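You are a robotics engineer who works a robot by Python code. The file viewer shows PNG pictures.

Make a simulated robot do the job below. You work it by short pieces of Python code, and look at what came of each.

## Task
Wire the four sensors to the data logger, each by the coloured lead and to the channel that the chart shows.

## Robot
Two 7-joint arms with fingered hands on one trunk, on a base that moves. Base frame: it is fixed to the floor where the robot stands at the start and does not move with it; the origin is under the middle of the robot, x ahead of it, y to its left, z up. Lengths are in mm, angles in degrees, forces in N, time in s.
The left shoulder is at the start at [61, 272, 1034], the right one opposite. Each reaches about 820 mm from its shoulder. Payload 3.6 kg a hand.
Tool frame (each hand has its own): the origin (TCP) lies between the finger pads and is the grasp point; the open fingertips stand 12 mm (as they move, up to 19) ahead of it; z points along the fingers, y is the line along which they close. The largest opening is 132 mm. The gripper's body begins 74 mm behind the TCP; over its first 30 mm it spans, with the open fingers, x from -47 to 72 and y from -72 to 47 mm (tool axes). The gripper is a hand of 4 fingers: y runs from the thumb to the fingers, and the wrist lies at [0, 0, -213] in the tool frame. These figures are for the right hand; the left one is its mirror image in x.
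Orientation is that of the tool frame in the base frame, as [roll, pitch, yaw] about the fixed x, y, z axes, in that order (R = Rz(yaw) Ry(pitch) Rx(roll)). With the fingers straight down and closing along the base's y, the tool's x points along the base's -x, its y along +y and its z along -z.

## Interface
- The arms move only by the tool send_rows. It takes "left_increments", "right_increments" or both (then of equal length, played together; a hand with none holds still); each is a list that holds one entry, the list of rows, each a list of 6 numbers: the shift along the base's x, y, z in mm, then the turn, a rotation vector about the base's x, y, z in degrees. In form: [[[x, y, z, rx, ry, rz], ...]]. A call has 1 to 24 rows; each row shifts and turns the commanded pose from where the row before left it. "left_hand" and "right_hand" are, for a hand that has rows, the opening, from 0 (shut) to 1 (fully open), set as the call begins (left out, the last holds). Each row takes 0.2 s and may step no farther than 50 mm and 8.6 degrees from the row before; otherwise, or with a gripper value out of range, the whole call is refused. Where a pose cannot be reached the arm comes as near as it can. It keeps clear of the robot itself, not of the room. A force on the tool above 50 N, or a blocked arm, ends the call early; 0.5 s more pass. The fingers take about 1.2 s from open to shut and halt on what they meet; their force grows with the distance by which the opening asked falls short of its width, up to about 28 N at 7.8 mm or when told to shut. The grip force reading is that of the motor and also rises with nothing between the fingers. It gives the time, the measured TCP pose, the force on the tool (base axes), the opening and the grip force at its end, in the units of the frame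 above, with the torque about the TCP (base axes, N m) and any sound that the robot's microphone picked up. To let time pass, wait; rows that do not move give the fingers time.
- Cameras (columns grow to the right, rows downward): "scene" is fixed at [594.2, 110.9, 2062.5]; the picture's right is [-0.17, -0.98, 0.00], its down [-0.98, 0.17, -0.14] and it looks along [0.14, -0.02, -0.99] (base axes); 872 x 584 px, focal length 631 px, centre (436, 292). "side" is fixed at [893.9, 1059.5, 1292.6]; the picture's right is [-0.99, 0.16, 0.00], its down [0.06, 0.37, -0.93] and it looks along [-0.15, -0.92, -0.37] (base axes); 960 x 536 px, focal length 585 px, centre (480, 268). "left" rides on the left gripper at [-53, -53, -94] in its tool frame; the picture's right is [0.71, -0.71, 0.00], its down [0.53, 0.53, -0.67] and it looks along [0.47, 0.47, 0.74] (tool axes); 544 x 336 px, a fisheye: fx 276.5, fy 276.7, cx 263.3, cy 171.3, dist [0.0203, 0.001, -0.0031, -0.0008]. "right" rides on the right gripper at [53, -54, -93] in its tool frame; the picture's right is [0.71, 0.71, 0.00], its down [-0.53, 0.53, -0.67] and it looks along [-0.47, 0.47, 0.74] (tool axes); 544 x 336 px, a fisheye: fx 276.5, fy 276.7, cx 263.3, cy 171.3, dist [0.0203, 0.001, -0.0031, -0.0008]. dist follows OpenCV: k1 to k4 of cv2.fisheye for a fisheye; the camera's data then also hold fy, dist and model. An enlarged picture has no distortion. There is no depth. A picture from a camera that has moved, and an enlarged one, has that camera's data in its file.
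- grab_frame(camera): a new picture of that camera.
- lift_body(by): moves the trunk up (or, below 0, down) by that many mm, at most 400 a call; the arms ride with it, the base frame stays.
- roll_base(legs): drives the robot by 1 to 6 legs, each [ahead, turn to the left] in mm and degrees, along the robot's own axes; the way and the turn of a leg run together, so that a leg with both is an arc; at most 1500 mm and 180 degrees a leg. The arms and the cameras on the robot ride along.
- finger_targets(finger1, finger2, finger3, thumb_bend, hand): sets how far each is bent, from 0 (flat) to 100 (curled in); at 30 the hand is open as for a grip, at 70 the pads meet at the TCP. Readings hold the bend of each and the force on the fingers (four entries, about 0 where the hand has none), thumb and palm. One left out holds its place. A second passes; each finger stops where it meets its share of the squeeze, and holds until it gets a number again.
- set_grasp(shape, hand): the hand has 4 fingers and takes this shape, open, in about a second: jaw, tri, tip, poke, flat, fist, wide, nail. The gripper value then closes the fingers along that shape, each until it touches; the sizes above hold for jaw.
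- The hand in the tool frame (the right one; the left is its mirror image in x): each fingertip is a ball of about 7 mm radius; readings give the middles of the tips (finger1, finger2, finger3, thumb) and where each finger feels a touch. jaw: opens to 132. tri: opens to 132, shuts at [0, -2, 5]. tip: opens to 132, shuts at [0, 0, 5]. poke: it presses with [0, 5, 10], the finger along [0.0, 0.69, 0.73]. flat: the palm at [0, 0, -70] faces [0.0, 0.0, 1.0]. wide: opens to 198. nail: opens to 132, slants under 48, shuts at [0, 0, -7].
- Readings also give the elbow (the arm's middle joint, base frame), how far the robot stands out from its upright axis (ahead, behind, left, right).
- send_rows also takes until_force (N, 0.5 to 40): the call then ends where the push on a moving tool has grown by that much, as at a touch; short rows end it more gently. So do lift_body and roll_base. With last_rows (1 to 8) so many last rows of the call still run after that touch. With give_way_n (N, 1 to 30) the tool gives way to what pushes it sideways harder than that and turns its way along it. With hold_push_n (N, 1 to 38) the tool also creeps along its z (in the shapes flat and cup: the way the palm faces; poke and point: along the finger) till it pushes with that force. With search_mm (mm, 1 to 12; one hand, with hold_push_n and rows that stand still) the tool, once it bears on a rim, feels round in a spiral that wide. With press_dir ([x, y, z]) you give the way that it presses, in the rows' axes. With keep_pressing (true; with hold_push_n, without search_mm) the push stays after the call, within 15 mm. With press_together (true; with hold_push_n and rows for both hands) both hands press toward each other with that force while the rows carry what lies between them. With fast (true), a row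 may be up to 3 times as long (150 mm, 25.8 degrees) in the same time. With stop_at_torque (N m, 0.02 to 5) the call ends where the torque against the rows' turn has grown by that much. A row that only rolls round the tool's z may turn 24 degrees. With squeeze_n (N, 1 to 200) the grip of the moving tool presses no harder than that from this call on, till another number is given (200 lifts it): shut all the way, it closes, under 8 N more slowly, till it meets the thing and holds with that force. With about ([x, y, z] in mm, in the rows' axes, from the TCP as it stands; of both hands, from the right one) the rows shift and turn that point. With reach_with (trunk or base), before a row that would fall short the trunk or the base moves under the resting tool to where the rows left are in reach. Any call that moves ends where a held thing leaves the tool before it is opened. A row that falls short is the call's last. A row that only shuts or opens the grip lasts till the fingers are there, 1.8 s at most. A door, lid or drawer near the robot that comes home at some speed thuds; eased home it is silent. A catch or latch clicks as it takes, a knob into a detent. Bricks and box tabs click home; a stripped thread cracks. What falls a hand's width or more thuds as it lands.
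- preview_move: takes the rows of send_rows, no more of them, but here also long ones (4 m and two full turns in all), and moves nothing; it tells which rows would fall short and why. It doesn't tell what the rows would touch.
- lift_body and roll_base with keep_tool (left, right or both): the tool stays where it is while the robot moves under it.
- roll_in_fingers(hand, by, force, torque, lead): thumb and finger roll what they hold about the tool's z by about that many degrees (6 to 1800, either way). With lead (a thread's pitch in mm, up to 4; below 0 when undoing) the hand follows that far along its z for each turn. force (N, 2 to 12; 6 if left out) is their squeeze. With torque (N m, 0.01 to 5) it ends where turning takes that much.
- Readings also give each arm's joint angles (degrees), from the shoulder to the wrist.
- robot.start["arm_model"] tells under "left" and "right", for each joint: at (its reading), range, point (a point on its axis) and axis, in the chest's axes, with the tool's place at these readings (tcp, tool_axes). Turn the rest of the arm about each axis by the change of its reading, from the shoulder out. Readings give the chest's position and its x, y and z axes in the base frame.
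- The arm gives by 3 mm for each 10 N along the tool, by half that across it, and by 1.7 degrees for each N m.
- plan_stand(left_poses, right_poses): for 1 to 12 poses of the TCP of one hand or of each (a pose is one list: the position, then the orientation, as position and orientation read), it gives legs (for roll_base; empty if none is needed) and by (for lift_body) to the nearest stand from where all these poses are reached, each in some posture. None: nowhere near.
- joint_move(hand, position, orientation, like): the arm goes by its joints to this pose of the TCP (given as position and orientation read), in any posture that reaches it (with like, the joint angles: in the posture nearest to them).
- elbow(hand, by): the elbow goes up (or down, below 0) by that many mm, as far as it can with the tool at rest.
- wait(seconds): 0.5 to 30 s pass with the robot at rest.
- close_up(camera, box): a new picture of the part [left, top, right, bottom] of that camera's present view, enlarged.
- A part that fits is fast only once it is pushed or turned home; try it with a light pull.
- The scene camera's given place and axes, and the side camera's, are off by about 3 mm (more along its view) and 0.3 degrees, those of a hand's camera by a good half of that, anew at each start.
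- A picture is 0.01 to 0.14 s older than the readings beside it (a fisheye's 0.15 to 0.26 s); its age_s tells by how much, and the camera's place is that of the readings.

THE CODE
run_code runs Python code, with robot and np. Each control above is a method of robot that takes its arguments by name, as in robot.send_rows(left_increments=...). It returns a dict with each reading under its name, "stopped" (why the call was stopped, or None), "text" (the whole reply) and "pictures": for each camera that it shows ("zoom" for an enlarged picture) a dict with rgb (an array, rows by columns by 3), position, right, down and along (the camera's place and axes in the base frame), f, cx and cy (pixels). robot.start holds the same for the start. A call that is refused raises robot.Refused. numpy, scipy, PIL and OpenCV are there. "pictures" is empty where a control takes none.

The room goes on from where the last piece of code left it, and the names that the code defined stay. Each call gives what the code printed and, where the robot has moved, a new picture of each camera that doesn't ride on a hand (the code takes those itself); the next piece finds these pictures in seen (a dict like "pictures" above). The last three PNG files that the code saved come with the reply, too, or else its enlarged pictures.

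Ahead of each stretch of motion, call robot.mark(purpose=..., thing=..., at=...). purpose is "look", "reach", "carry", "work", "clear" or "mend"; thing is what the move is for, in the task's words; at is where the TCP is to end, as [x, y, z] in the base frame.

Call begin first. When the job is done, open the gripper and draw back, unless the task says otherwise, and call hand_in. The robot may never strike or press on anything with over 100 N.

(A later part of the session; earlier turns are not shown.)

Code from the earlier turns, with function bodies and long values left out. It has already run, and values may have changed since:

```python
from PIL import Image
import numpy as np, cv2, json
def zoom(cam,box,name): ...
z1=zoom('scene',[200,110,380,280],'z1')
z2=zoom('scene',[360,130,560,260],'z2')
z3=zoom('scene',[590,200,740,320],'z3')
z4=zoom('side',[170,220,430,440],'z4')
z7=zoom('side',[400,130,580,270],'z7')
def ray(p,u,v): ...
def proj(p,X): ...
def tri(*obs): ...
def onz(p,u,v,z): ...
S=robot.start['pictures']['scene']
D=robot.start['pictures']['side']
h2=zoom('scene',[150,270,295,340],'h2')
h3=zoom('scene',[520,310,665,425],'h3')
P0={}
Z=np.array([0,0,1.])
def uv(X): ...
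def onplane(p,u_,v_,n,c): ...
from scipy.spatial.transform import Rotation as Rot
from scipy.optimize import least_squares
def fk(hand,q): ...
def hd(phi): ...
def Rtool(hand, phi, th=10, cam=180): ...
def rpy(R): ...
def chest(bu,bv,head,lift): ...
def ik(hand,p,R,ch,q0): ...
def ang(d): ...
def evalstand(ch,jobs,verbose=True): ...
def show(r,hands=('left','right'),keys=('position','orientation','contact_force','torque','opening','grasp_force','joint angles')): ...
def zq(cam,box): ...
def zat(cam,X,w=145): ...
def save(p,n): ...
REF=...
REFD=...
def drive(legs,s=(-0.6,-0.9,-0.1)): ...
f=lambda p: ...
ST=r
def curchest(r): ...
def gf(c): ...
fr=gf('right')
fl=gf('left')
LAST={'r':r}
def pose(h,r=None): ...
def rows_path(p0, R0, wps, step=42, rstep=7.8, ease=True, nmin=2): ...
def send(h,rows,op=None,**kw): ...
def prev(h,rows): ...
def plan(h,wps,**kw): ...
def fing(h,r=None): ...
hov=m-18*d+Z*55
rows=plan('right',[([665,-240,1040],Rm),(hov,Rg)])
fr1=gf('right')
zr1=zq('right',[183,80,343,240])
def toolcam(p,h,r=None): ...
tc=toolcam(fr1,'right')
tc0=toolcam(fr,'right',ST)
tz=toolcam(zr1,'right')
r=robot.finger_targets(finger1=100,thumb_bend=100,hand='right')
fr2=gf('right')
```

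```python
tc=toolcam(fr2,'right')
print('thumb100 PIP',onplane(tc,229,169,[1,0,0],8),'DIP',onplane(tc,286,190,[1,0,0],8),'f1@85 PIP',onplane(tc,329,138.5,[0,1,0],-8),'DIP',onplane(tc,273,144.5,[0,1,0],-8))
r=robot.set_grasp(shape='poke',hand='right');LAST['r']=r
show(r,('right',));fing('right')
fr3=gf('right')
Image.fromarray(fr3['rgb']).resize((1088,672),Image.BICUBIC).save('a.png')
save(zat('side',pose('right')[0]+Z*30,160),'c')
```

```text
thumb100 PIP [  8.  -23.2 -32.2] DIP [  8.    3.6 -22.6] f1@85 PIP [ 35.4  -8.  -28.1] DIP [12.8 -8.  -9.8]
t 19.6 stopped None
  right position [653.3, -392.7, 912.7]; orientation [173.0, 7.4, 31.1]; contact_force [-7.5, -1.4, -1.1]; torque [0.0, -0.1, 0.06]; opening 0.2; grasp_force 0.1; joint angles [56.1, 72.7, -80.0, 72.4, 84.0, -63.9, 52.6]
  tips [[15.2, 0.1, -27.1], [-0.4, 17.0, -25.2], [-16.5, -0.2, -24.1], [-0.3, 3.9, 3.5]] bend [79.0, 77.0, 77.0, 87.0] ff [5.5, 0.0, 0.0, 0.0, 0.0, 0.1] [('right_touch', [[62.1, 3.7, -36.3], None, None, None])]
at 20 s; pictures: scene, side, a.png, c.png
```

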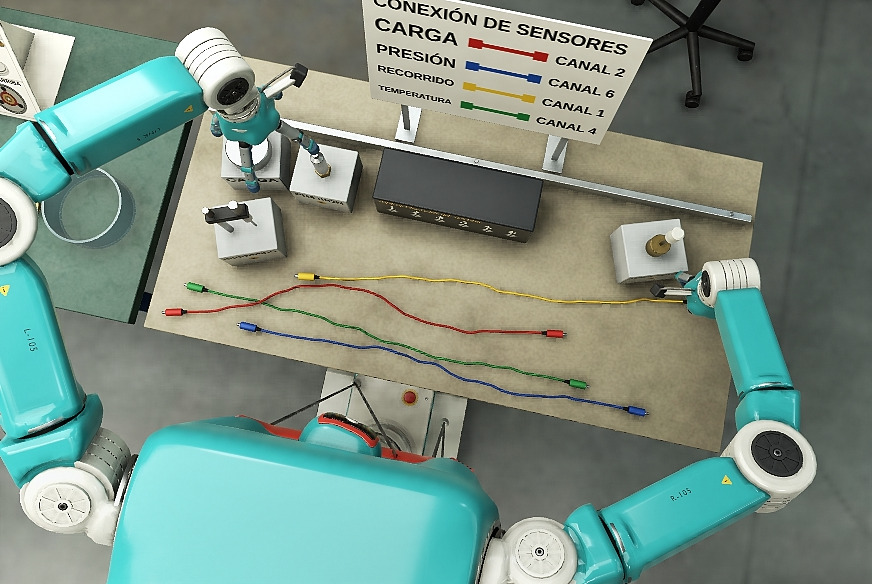

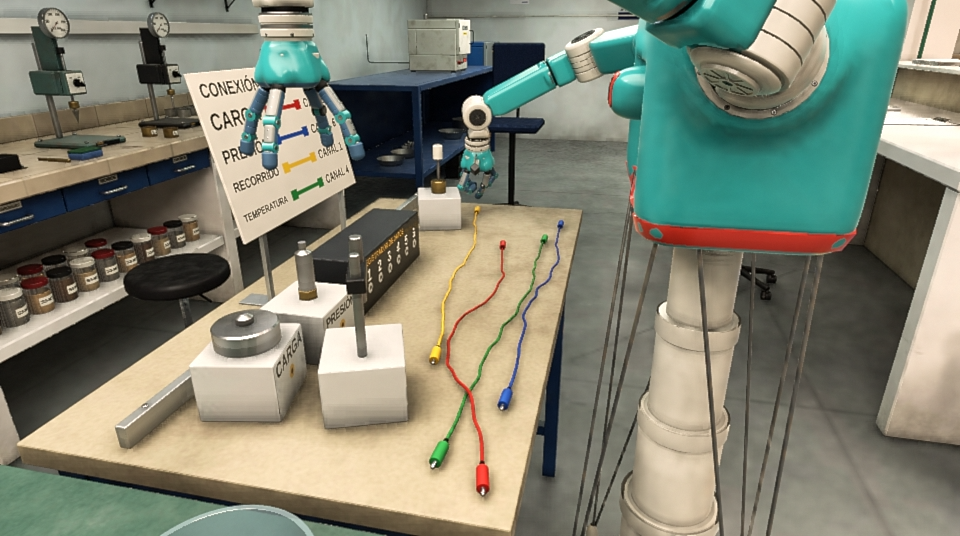

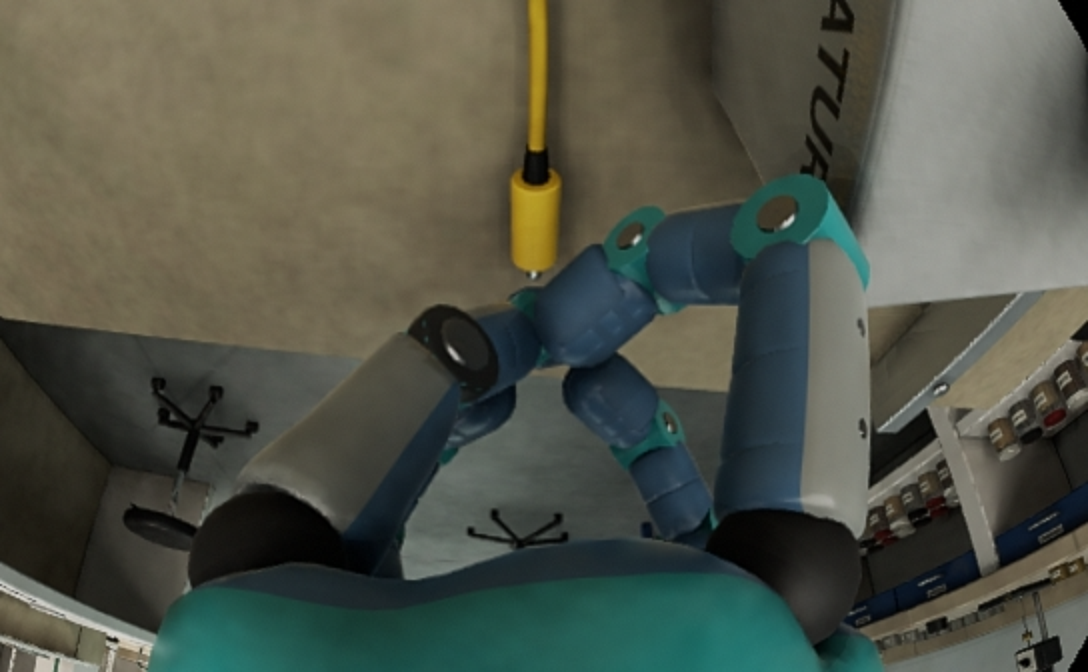

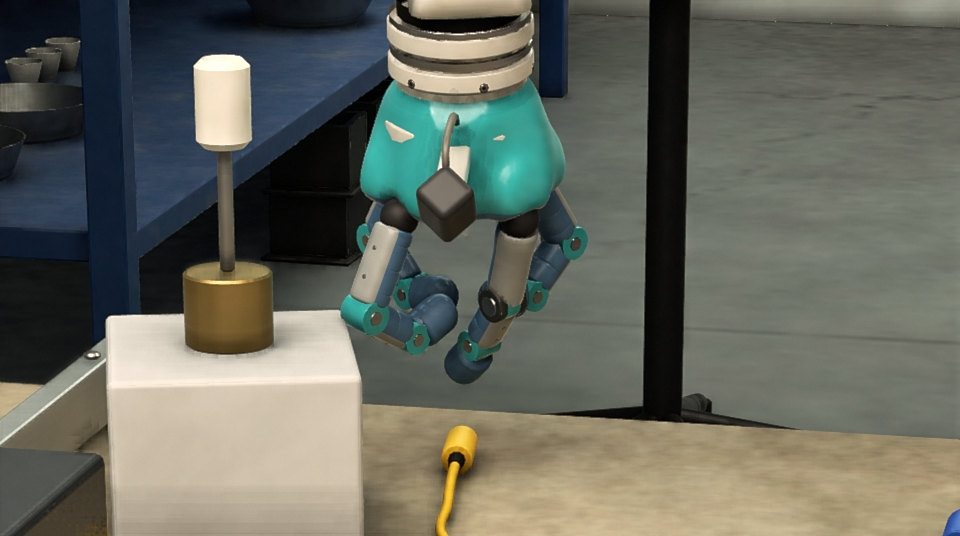

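```python
t,R=pose('right');tp=t+R@np.array(r['right_touch'][0]);print('touch',tp)
n=zat('side',[740,-322,900],160)
ov=np.hstack([REFD['temp']['rgb'][:,240:720],n['rgb'][:,240:720]]);save(ov,'a')
n=zat('scene',[760,-325,910]);g=lambda p:cv2.cvtColor(p['rgb'],cv2.COLOR_RGB2GRAY)
save(np.dstack([g(REF['temp']),g(n),g(n)]),'b')
tc=toolcam(fr3,'right');print(tc['position'])
print('hook PIP',onplane(tc,388.5,106,[0,1,0],-8),'DIP',onplane(tc,315,117.5,[0,1,0],-8))
```

```text
touch [ 709.67 -357.82  940.88]
[ 54.7  -54.83 -94.66]
hook PIP [ 55.5  -8.  -32.3] DIP [ 33.1  -8.  -13.1]
at 20 s; pictures: a.png, b.png
```

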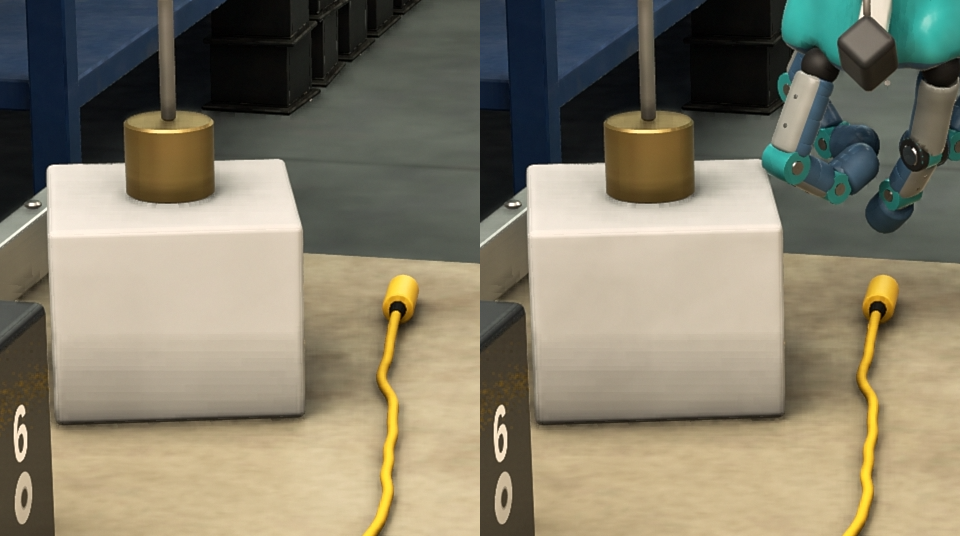

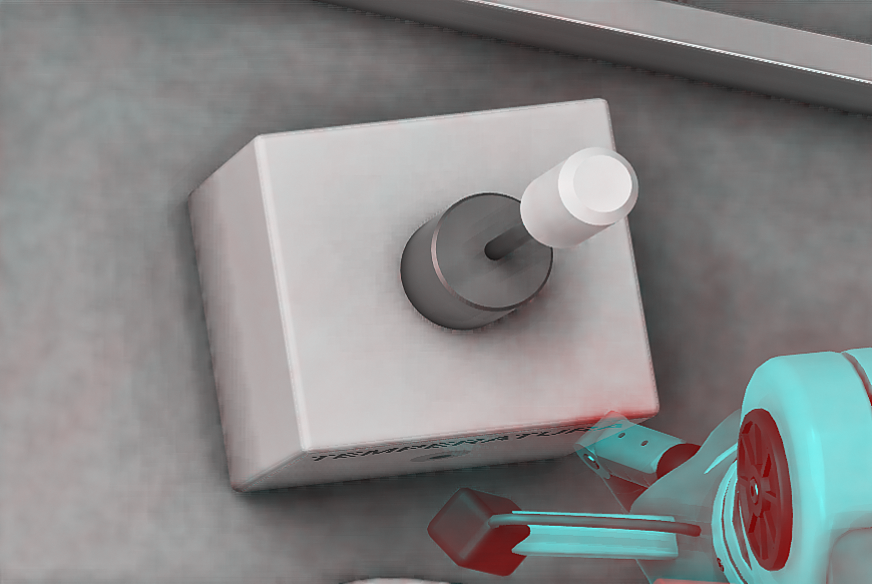

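```python
def undist(p,center,f=900,size=500):
    # virtual pinhole view of a stored fisheye picture, aimed at a world point
    o=np.array(p['position']);a=np.array(center,float)-o;a/=np.linalg.norm(a)
    rt=np.array(p['right'])-a*(a@np.array(p['right']));rt/=np.linalg.norm(rt);dn=np.cross(a,rt)
    uu,vv=np.meshgrid(np.arange(size)+.5,np.arange(size)+.5)
    X=o+(a+((uu-size/2)/f)[...,None]*rt+((vv-size/2)/f)[...,None]*dn).reshape(-1,3)*100
    m=proj(p,X).reshape(size,size,2).astype(np.float32)-0.5
    return dict(rgb=cv2.remap(p['rgb'],m[...,0],m[...,1],cv2.INTER_CUBIC),position=o,right=rt,down=dn,along=a,f=f,cx=size/2,cy=size/2)
r0=robot.start['pictures']['right']
A=undist(r0,P0['yelR'][0],3000);B=undist(fr1,P0['yelR'][0],1200)
save(np.hstack([A['rgb'],B['rgb']]),'a')
tip=t+R@np.array(r['right_fingertips'][3]);n=zat('side',tip,160);print(tip,proj(n,tip),proj(n,tp))
im=n['rgb'].copy()
for X in [tip,tp,t+R@np.array([55.5,-8,-32.3]),t+R@np.array([33.1,-8,-13.1])]:
    cv2.drawMarker(im,tuple(int(round(c)) for c in proj(n,X)),(255,0,0),cv2.MARKER_CROSS,12,1)
save(im,'b')
```

```text
[ 654.93 -396.73  909.76] [479.83 268.02] [364.92 223.72]
at 20 s; pictures: a.png, b.png
```

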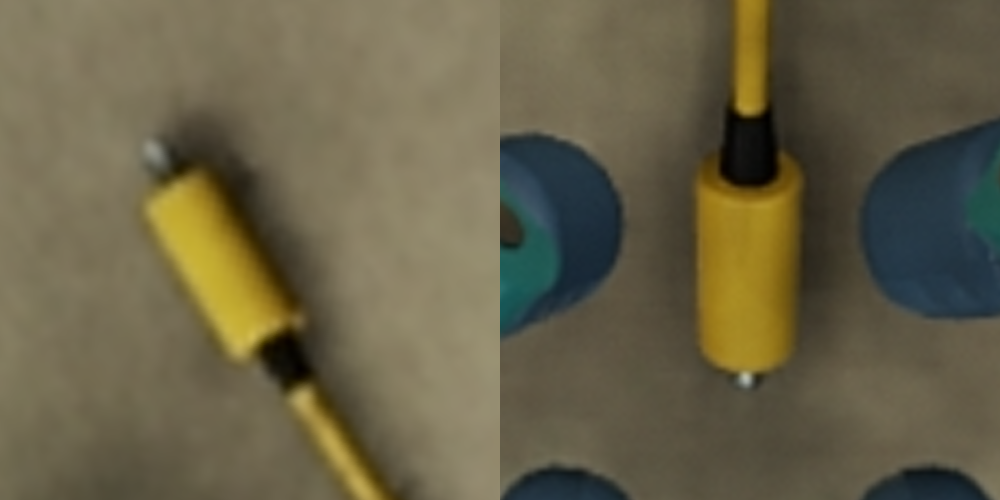

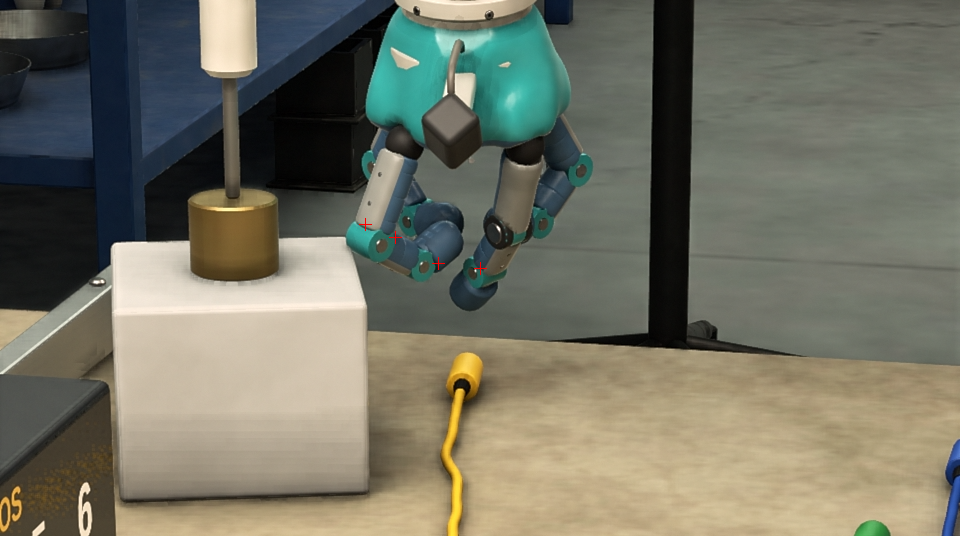

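```python
np.set_printoptions(precision=4)
for nm,p,h,rr in [('r0',r0,'right',robot.start),('fr',fr,'right',ST),('fr3',fr3,'right',r),('l0',robot.start['pictures']['left'],'left',robot.start),('fl',fl,'left',ST)]:
    q=toolcam(p,h,rr);print(nm,q['position'],q['right'],q['along'])
print(tc0['position'])
np.set_printoptions(precision=2)
print('yel rear',tri((A,270,338),(B,249,172)),'relief end',tri((A,297,385),(B,251,112)),'pin',tri((A,153,150),(B,246,379)))
C=undist(fr,[884,30,900],1100,900);save(C['rgb'][250:650],'a')
E=undist(fl,[950,400,940],700,900);save(E,'b')
F_=undist(r0,[560,-190,860],900,900);save(F_,'c')
```

```text
r0 [ 52.9642 -52.364  -93.9165] [ 0.707   0.7072 -0.0008] [-0.4732  0.4739  0.7426]
fr [ 54.4836 -51.6045 -93.1101] [ 0.7072  0.707  -0.0007] [-0.4726  0.4736  0.7432]
fr3 [ 54.6962 -54.8298 -94.6592] [ 0.7062  0.708  -0.0009] [-0.4728  0.4726  0.7438]
l0 [-52.8 -53.3 -92. ] [ 0.7054 -0.7087 -0.0006] [0.4735 0.4708 0.7444]
fl [-53.1608 -53.186  -91.9074] [ 0.7061 -0.7082 -0.002 ] [0.4747 0.4712 0.7434]
[ 54.4836 -51.6045 -93.1101]
yel rear (array([ 657.5, -391.9,  863.6]), [1.2, 1.2]) relief end (array([ 659.9, -382.9,  863.7]), [1.4, 1.4]) pin (array([ 648.2, -429.3,  864. ]), [1.1, 1.1])
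at 20 s; pictures: a.png, b.png, c.png
```

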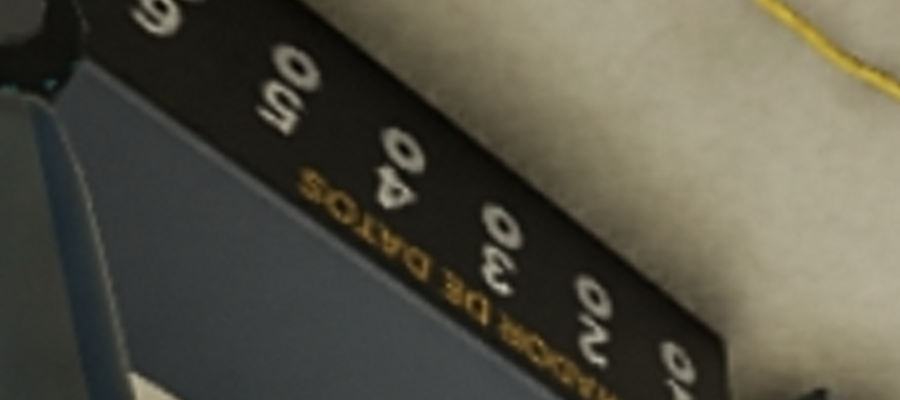

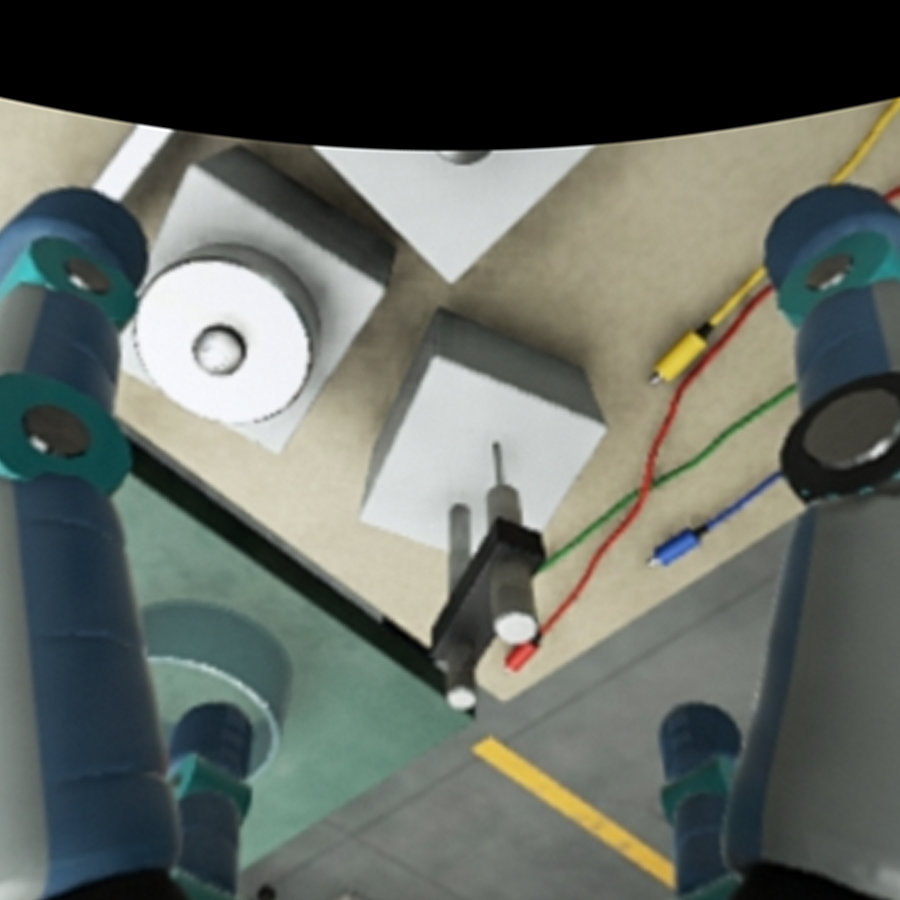

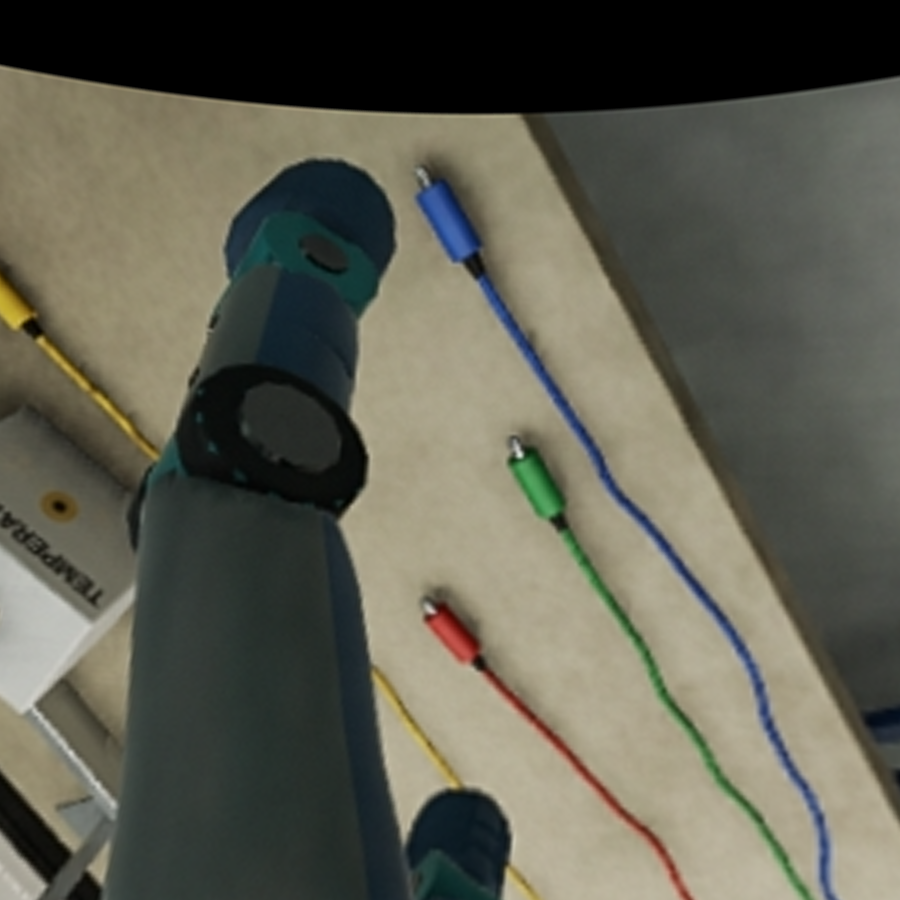

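```python
Cc=dict(C);Cc['cy']=C['cy']-250
OBS={
'tNR':[('S',S,720,451),('D',z7,833,307)],'tFR':[('S',S,762,162),('D',z7,60,261)],'tFL':[('S',S,222,52),('D',D,19,441)],
'cFL':[('S',z1,201,231),('D',z4,415,363),('L',E,279,451)],'cBL':[('S',z1,209,59),('D',z4,213,357)],'cFR':[('S',z1,400,233),('D',z4,481,255),('L',E,388,287)],
'cBR':[('S',z1,406,60),('L',E,192,166)],
'carga':[('S',z1,319,255.5),('D',z4,461,367),('D',REFD['carga'],466.5,260.5)],'pres':[('S',z1,544,317.5),('D',z4,584,256)],'pFL':[('S',z1,435,276),('D',z4,535,238),('L',E,451,283)],
'rFL':[('S',z1,191,509),('D',z4,735,359)],'rFR':[('S',z1,392,476),('D',z4,728,254),('L',E,606,429)],'rBR':[('S',z1,368,300),('D',z4,544,266),('L',E,437,355)],
'rBL':[('S',z1,170,332),('D',z4,526,373),('L',E,361,519)],
'button':[('S',z1,281,116),('D',z4,345,232),('L',E,218,352)],'post':[('S',z1,144,345),('D',z4,611,84),('L',E,462,698)],'probe':[('S',z1,238,326),('D',z4,615,40),('L',E,516,627)],
'ch1':[('S',REF['logL'],317.5,290.5),('D',REFD['log'],332.5,409),('R1',Cc,677,362)],
'ch2':[('S',REF['logL'],459.5,320.5),('D',REFD['log'],393.5,347),('R1',Cc,593,297)],
'ch3':[('S',REF['logL'],601.5,350.5),('D',REFD['log'],449.5,290.5),('R1',Cc,502,227)],
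'ch4':[('S',REF['logL'],743.5,380.5),('D',REFD['log'],501.5,238),('R1',Cc,403,150)],
'ch5':[('S',z2,555,447),('D',REFD['log'],549.5,189.5),('R1',Cc,296,68)],
'ch6':[('S',z2,659,469),('D',REFD['log'],594.5,144)],
'mFL':[('S',z3,261,376),('D',z7,367,262)],'mFR':[('S',z3,549,346),('D',z7,357,219)],'mBL':[('S',z3,226,121),('D',z7,207,265)],
'temp':[('S',z3,374,381),('R0',F_,59,506)],
'yRe':[('S',z3,523,495.5),('R0',A,297,385),('R2',B,251,112),('D',n,461,391)],'yPin':[('S',z3,647,504),('R0',A,153,150),('R2',B,246,379)],
'bRe':[('S',h3,592,498),('R0',F_,480,278),('D',z7,747,374)],'gRe':[('S',h3,294,359),('R0',F_,563,529),('D',z7,683,429)],'rRe':[('S',h3,177,116),('R0',F_,484,669),('D',z7,527,453)],
'yLe':[('S',z1,537,575),('L',E,710,326)],'bLe':[('S',h2,669,442),('L',E,706,529)],
'thumb':[('D',n,469,290)],
}
KNOWN={'thumb':tip}
def adj(p,e):
    q=dict(p);Rr=Rot.from_rotvec(np.radians(e[3:])).as_matrix()
    q['position']=np.array(p['position'])+e[:3]
    for k in('right','down','along'): q[k]=Rr@np.array(p[k])
    return q
def ba():
    cams=sorted({o[0] for v_ in OBS.values() for o in v_});names=list(OBS)
    X0=np.array([KNOWN[k] if k in KNOWN else tri(*[o[1:] for o in OBS[k]])[0] for k in names])
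    flat=[k for k in names if k in('tNR','tFR','tFL')];tops=[k for k in names if k[0] in 'cprm' and k[1] in 'FB' and len(k)==3];socks=[k for k in names if k in('carga','pres','temp') or k.startswith('ch')]
    ends=[k for k in names if k.endswith('e') and len(k)==3]
    def f(x):
        e={c:x[6*i:6*i+6] for i,c in enumerate(cams)};X=dict(zip(names,x[6*len(cams):-4].reshape(-1,3)));zt,ztop,zs,ze=x[-4:];res=[]
        for c in cams:
            sp,sr=(3,0.3) if c in'SD' else (1.7,0.2)
            res+=list(e[c][:3]/sp)+list(e[c][3:]/sr)
        for k in names:
            for c,p,a_,b_ in OBS[k]:
                o,d=ray(adj(p,e[c]),a_,b_);w=X[k]-o;res+=list((w-d*(w@d))/(0.4 if k.startswith('ch') else 1.0))
            if k in KNOWN: res+=list((X[k]-KNOWN[k])/1.5)
        res+=[(X[k][2]-zt)/1.5 for k in flat]+[(X[k][2]-ztop)/0.7 for k in tops]+[(X[k][2]-zs)/(0.2 if k.startswith('ch') else 1) for k in socks]+[(X[k][2]-ze)/0.7 for k in ends]+[(ze-zt-7)/1]
        return np.array(res)
    s=least_squares(f,np.r_[np.zeros(6*len(cams)),X0.ravel(),855,935,895,862],loss='soft_l1')
    x=s.x;return {c:x[6*i:6*i+6] for i,c in enumerate(cams)},dict(zip(names,x[6*len(cams):-4].reshape(-1,3))),x[-4:],np.sqrt(np.mean(s.fun**2))
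CE,PT,zz,rms=ba()
print(rms,zz)
for k in CE: print(k,CE[k])
for k in PT: print(k,PT[k])
```

```text
0.33191483536422556 [857.98 935.79 897.82 865.58]
D [-3.16 -1.7   2.34 -0.11  0.05 -0.1 ]
L [ 0.32 -0.89  1.04 -0.16  0.    0.07]
R0 [ 0.75  0.7  -0.18  0.1  -0.04  0.04]
R1 [ 0.69  0.57 -0.91  0.02  0.   -0.04]
R2 [-0.14 -0.64  0.59 -0.03  0.01  0.  ]
S [-0.31  0.35  2.72 -0.02 -0.04 -0.01]
tNR [ 373.4  -388.59  857.03]
tFR [ 905.65 -602.95  856.91]
tFL [1324.05  426.17  858.52]
cFL [1031.44  438.84  935.03]
cBL [1126.48  421.54  935.76]
cFR [1011.66  332.43  935.52]
cBR [1108.03  316.17  935.8 ]
carga [1020.43  386.24  897.78]
pres [963.57 268.1  897.6 ]
pFL [984.7  317.71 935.76]
rFL [880.34 463.08 935.54]
rFR [879.45 355.54 935.89]
rBR [977.01 354.08 936.02]
rBL [977.34 461.62 936.02]
button [1069.62  376.72  975.41]
post [ 928.99  433.62 1067.12]
probe [ 928.62  386.89 1072.44]
ch1 [924.01 136.8  897.82]
ch2 [906.66  94.21 897.85]
ch3 [889.42  51.67 897.84]
ch4 [872.06   9.02 897.81]
ch5 [854.93 -33.54 897.81]
ch6 [837.55 -76.1  897.81]
mFL [ 716.56 -266.08  935.95]
mFR [ 708.83 -374.33  935.97]
mBL [ 813.93 -274.02  936.03]
temp [ 711.31 -321.37  897.85]
yRe [ 659.87 -381.36  865.56]
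yPin [ 648.15 -427.8   865.7 ]
bRe [ 483.8  -225.34  865.48]
gRe [ 551.93 -127.35  865.85]
rRe [ 648.38 -102.43  865.73]
yLe [827.33 298.47 865.53]
bLe [746.09 422.57 865.58]
thumb [ 654.35 -396.27  906.99]
at 20 s; pictures: none, as the robot has not moved
```

```python
ZT=858.5;ZS=898.0
_zq=zq
def zq(cam,box):
    p=_zq(cam,box)
    return adj(p,CE['S']) if cam=='scene' else adj(p,CE['D']) if cam=='side' else p
S=adj(robot.start['pictures']['scene'],CE['S']);D=adj(robot.start['pictures']['side'],CE['D'])
robot.mark(purpose='mend',thing='yellow lead, right plug',at=[660,-383,866])
r=robot.finger_targets(finger1=85,finger2=58,finger3=58,thumb_bend=100,hand='right');LAST['r']=r
show(r,('right',));fing('right')
fr4=gf('right')
Image.fromarray(fr4['rgb']).resize((1088,672),Image.BICUBIC).save('a.png')
```

```text
t 20.9 stopped None
  right position [658.8, -390.0, 914.4]; orientation [172.8, 7.1, 31.1]; contact_force [-0.2, 0.3, -0.6]; torque [0.0, 0.0, 0.03]; opening 6.2; grasp_force 0.0; joint angles [56.4, 72.5, -79.9, 72.4, 84.0, -64.0, 52.8]
  tips [[2.3, 0.4, -28.2], [0.1, 10.3, -24.0], [-12.8, -0.3, -13.0], [-0.2, 13.6, -11.9]] bend [87.0, 81.0, 74.0, 88.0] ff [0.0, 0.1, 0.0, 0.0, 0.0, 0.1] []
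at 21 s; pictures: scene, side, a.png
```

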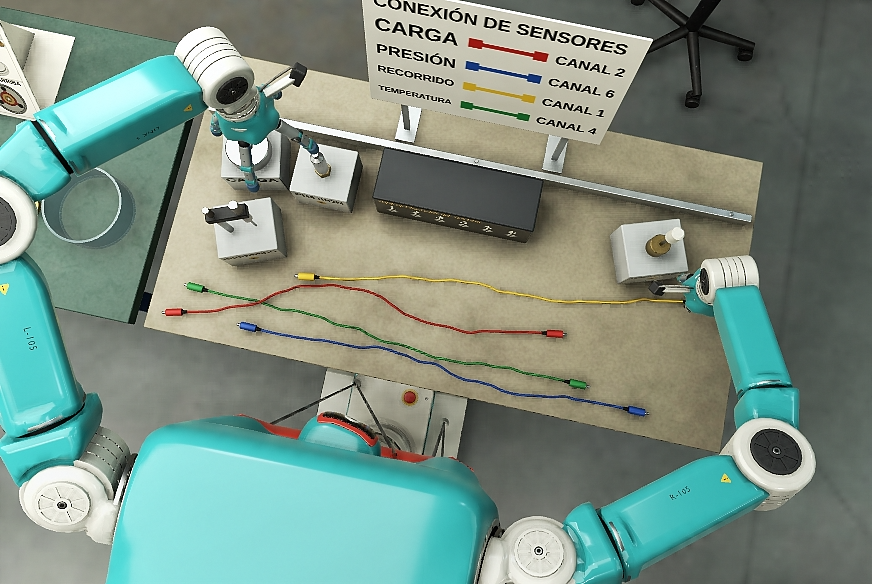

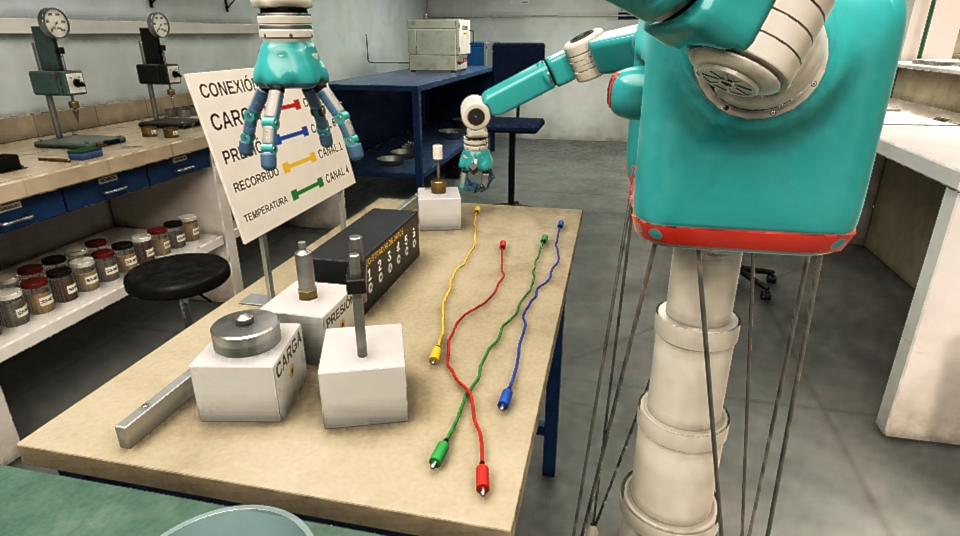

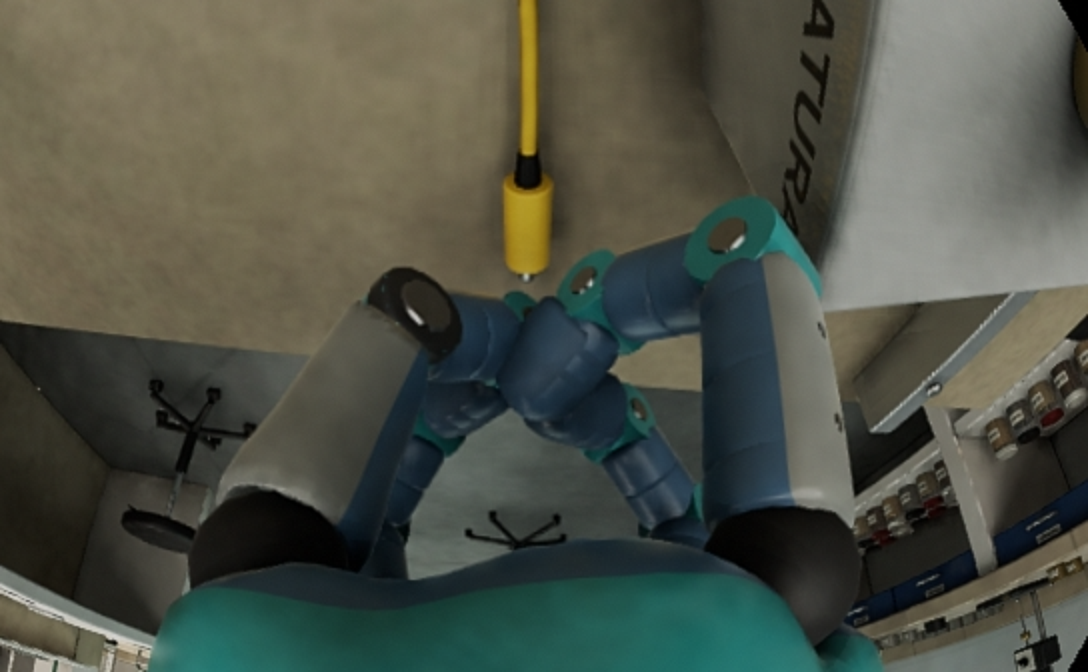

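```python
q=robot.grab_frame(camera='right');print(q['text']);print(r['text'])
Image.fromarray(q['pictures']['right']['rgb']).resize((1088,672),Image.BICUBIC).save('a.png')
```

```text
taken
time_s: 20.9
left_position: [992.8, 300.2, 1165.1]
left_orientation: [-180.0, 0.1, 158.9]
left_contact_force: [0.2, 0.1, 0.3]
left_mean force: [-0.2, -0.02, -0.07]
left_torque: [0.01, -0.05, 0.0]
left_opening: 131.8
left_grasp_force: 0.1
left_shape: jaw
left_bend: [30.0, 30.0, 30.0, 30.0]
left_finger forces: [0.0, 0.0, 0.1, 0.1, 0.0, 0.0]
left_fingertips: [[-72.9, -0.6, 5.2], [0.2, 73.2, 5.8], [72.9, -1.0, 5.1], [0.1, -73.8, 4.7]]
left_joint angles: [113.3, 47.2, -111.1, 77.1, -55.6, 74.5, -49.4]
left_elbow: [834.5, 538.0, 1439.7]
right_position: [658.8, -390.0, 914.4]
right_orientation: [172.8, 7.1, 31.1]
right_contact_force: [-0.2, 0.3, -0.6]
right_mean force: [-1.63, -0.12, 0.0]
right_torque: [0.0, 0.0, 0.03]
right_opening: 6.2
right_grasp_force: 0.0
right_shape: fingers
right_bend: [87.0, 81.0, 74.0, 88.0]
right_finger forces: [0.0, 0.1, 0.0, 0.0, 0.0, 0.1]
right_fingertips: [[2.3, 0.4, -28.2], [0.1, 10.3, -24.0], [-12.8, -0.3, -13.0], [-0.2, 13.6, -11.9]]
right_joint angles: [56.4, 72.5, -79.9, 72.4, 84.0, -64.0, 52.8]
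right_elbow: [417.2, -275.2, 1250.6]
trunk travel left (down, up): [-553.0, 122.0]
robot x, y, heading: [417.8, 302.5, -21.1]
stands out: [616.0, 252.0, 450.0, 608.0]
chest position: [421.2, 301.9, 1276.0]
chest axes: [[0.9329, -0.36, -0.0048], [0.36, 0.933, 0.0], [0.0045, -0.0017, 1.0]]
at 21 s; pictures: a.png
```

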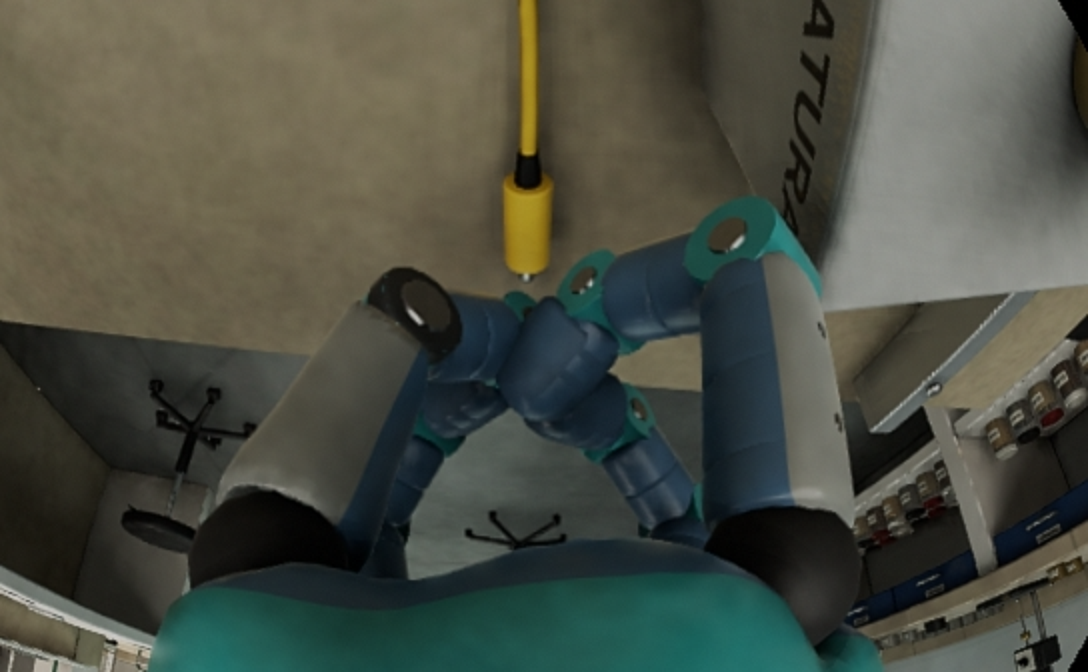

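```python
r=robot.finger_targets(finger1=100,finger2=58,finger3=58,thumb_bend=62,hand='right');LAST['r']=r
fing('right')
b=r['right_bend']
if b[0]>95 and b[1]<62 and b[2]<62:
    r=robot.finger_targets(thumb_bend=90,hand='right');LAST['r']=r
    fing('right')
show(r,('right',))
fr4=gf('right')
Image.fromarray(fr4['rgb']).resize((1088,672),Image.BICUBIC).save('a.png')
```

```text
tips [[-17.0, 0.2, -39.3], [0.3, 16.8, -5.2], [-27.3, -0.3, 4.8], [-0.3, -15.0, 1.1]] bend [100.0, 68.0, 58.0, 63.0] ff [0.0, 0.0, 0.0, 0.0, 0.1, 0.0] []
t 22.2 stopped None
  right position [658.7, -390.1, 914.4]; orientation [172.8, 7.1, 31.1]; contact_force [0.7, -0.5, -0.7]; torque [0.02, 0.01, 0.01]; opening 31.0; grasp_force 0.1; joint angles [56.4, 72.5, -79.9, 72.4, 84.0, -64.0, 52.8]
at 22 s; pictures: scene, side, a.png
```

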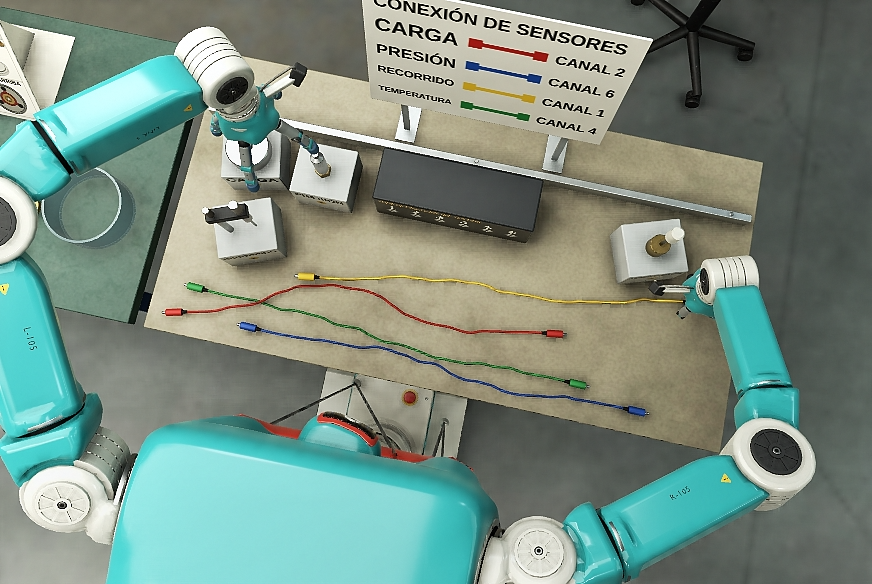

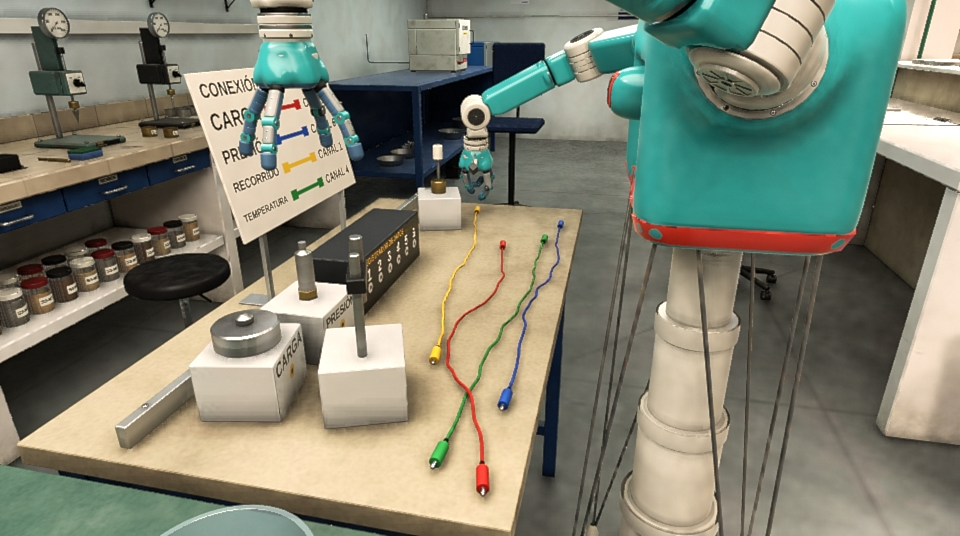

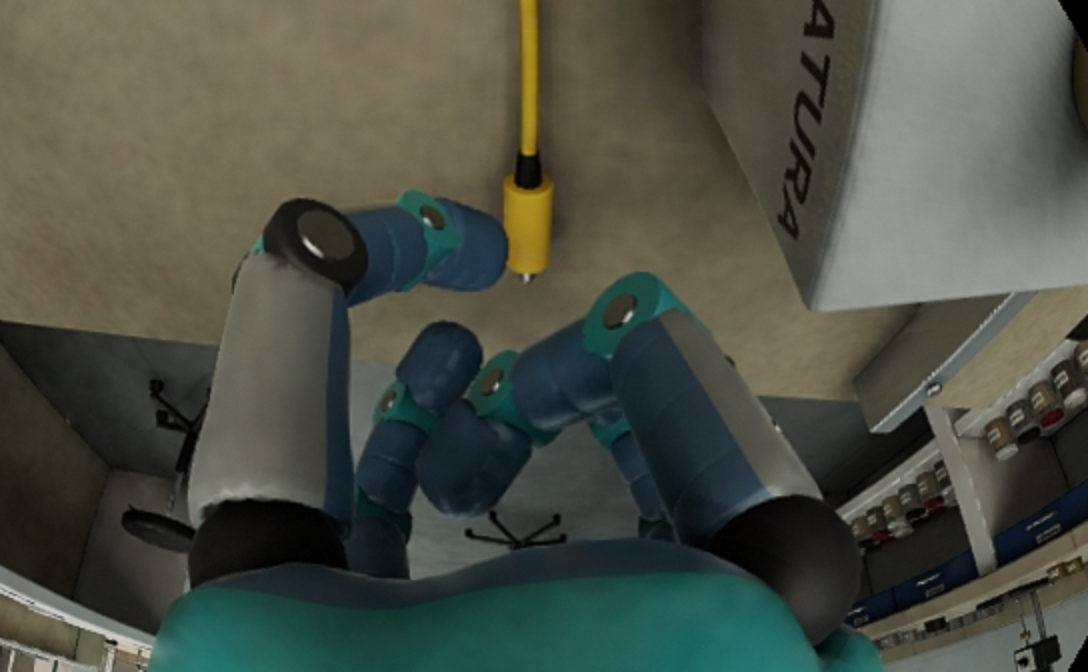

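```python
r=robot.finger_targets(finger2=58,finger3=58,thumb_bend=88,hand='right');LAST['r']=r
fing('right');show(r,('right',))
fr4=gf('right')
Image.fromarray(fr4['rgb']).resize((1088,672),Image.BICUBIC).save('a.png')
tc=toolcam(fr4,'right')
```

```text
tips [[-16.6, -0.4, -40.3], [0.5, 27.5, 5.2], [-28.0, 0.8, 5.1], [-0.2, 10.7, -9.2]] bend [100.0, 58.0, 57.0, 80.0] ff [0.0, 0.0, 0.1, 0.0, 0.0, 0.0] []
t 23.1 stopped None
  right position [658.7, -390.1, 914.4]; orientation [172.8, 7.1, 31.1]; contact_force [0.6, -0.1, 0.1]; torque [0.01, -0.01, -0.02]; opening 21.8; grasp_force 0.0; joint angles [56.4, 72.5, -79.9, 72.4, 84.0, -64.0, 52.8]
at 23 s; pictures: scene, side, a.png
```

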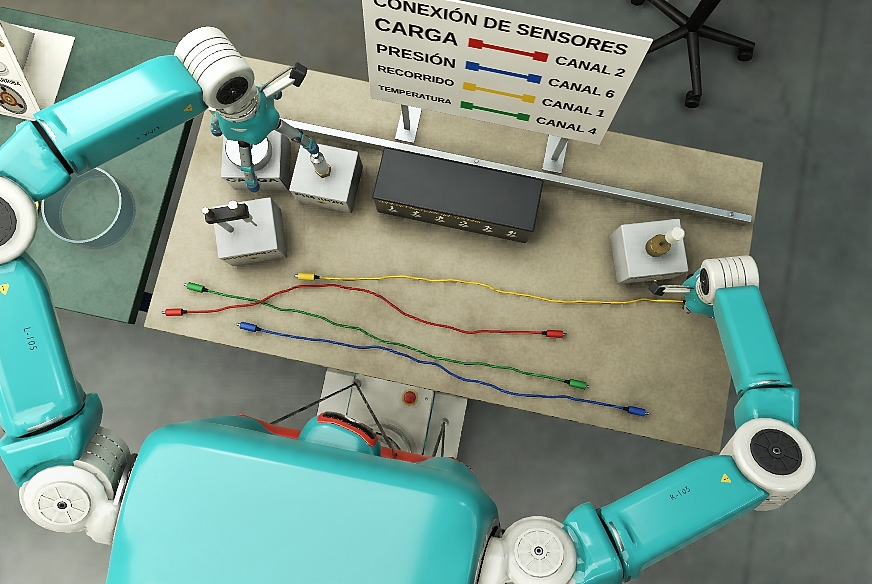

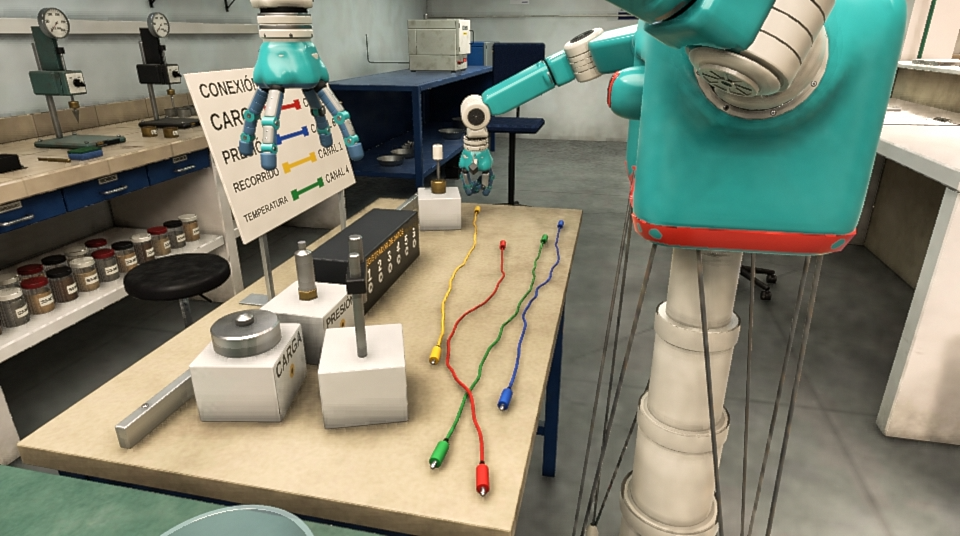

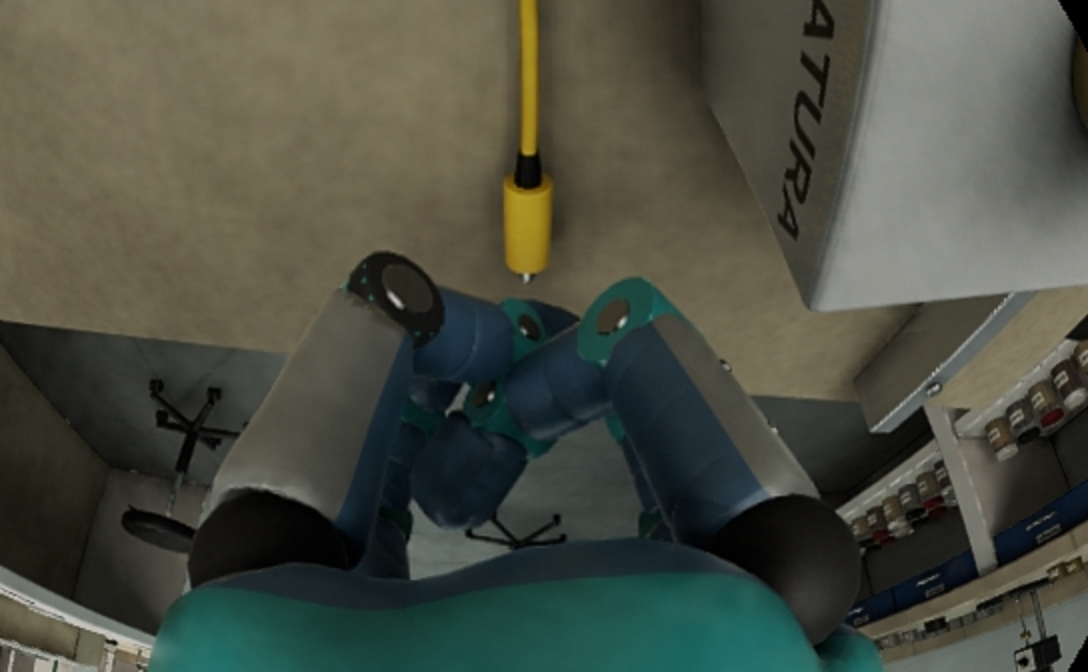

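```python
def ortho(rt,al):
    al=np.array(al,float);al/=np.linalg.norm(al);rt=np.array(rt,float);rt-=al*(rt@al);rt/=np.linalg.norm(rt);return rt,np.cross(al,rt),al
CAM={'right':(np.array([53.5,-53.7,-93.7]),*ortho([0.7068,0.7074,-0.0008],[-0.4729,0.4733,0.7432])),
     'left':(np.array([-53.0,-53.2,-92.3]),*ortho([0.7058,-0.7084,-0.0013],[0.4741,0.471,0.7439]))}
def hc(p,h,r=None):
    t,R=pose(h,r);q=dict(p);c=CAM[h]
    q['position']=t+R@c[0];q['right']=R@c[1];q['down']=R@c[2];q['along']=R@c[3];return q
def hzoom(h,X,w=100):
    c=proj(hc(gf(h),h),X);l=np.clip(c[0]-w/2,0,544-w);t=np.clip(c[1]-w/2,0,336-w)
    full=gf(h);p=robot.close_up(camera=h,box=[float(l),float(t),float(l+w),float(t+w)])['pictures']['zoom']
    # carry the calibrated pose over to the enlarged view
    good=hc(full,h);M=np.stack([good[k] for k in('right','down','along')],1)@np.stack(ortho(full['right'],full['along']),1).T
    q=dict(p);q['position']=good['position']
    for k in('right','down','along'): q[k]=M@np.array(p[k])
    return q
def plug_model(pin,d,n=24):
    d=np.array(d,float);a=np.cross(d,Z);a/=np.linalg.norm(a);b=np.cross(a,d);th=np.linspace(0,2*np.pi,n+1)
    ring=lambda s,rr:[pin-d*s+rr*(np.cos(t)*a+np.sin(t)*b) for t in th]
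    return [ring(8,7),ring(38.5,7),ring(48,2.6),ring(2.5,2.5),[pin,pin-d*48]]
def draw(p,curves,col=(255,0,255),im=None):
    im=p['rgb'].copy() if im is None else im
    for c in curves:
        q=np.atleast_2d(proj(p,np.array(c)))-0.5
        if len(q)==1: cv2.drawMarker(im,tuple(int(round(x)) for x in q[0]),col,cv2.MARKER_CROSS,10,1)
        else: cv2.polylines(im,[(q*16).astype(np.int32)],False,col,1,cv2.LINE_AA,4)
    return im
zp=hzoom('right',[655,-400,865.5],110)
pin=np.array([648.15,-427.8,865.5]);d=hd(-104.2)
save(draw(zp,plug_model(pin,d)),'a');print(zp['f'],zp['rgb'].shape)
print('thumb PIP',onplane(tc,204,145,[1,0,0],8.5),'DIP',onplane(tc,263.5,162.5,[1,0,0],8))
```

```text
1257.5 (544, 544, 3)
thumb PIP [  8.5 -33.5 -30.7] DIP [  8.   -8.9 -17.4]
at 23 s; pictures: a.png
```

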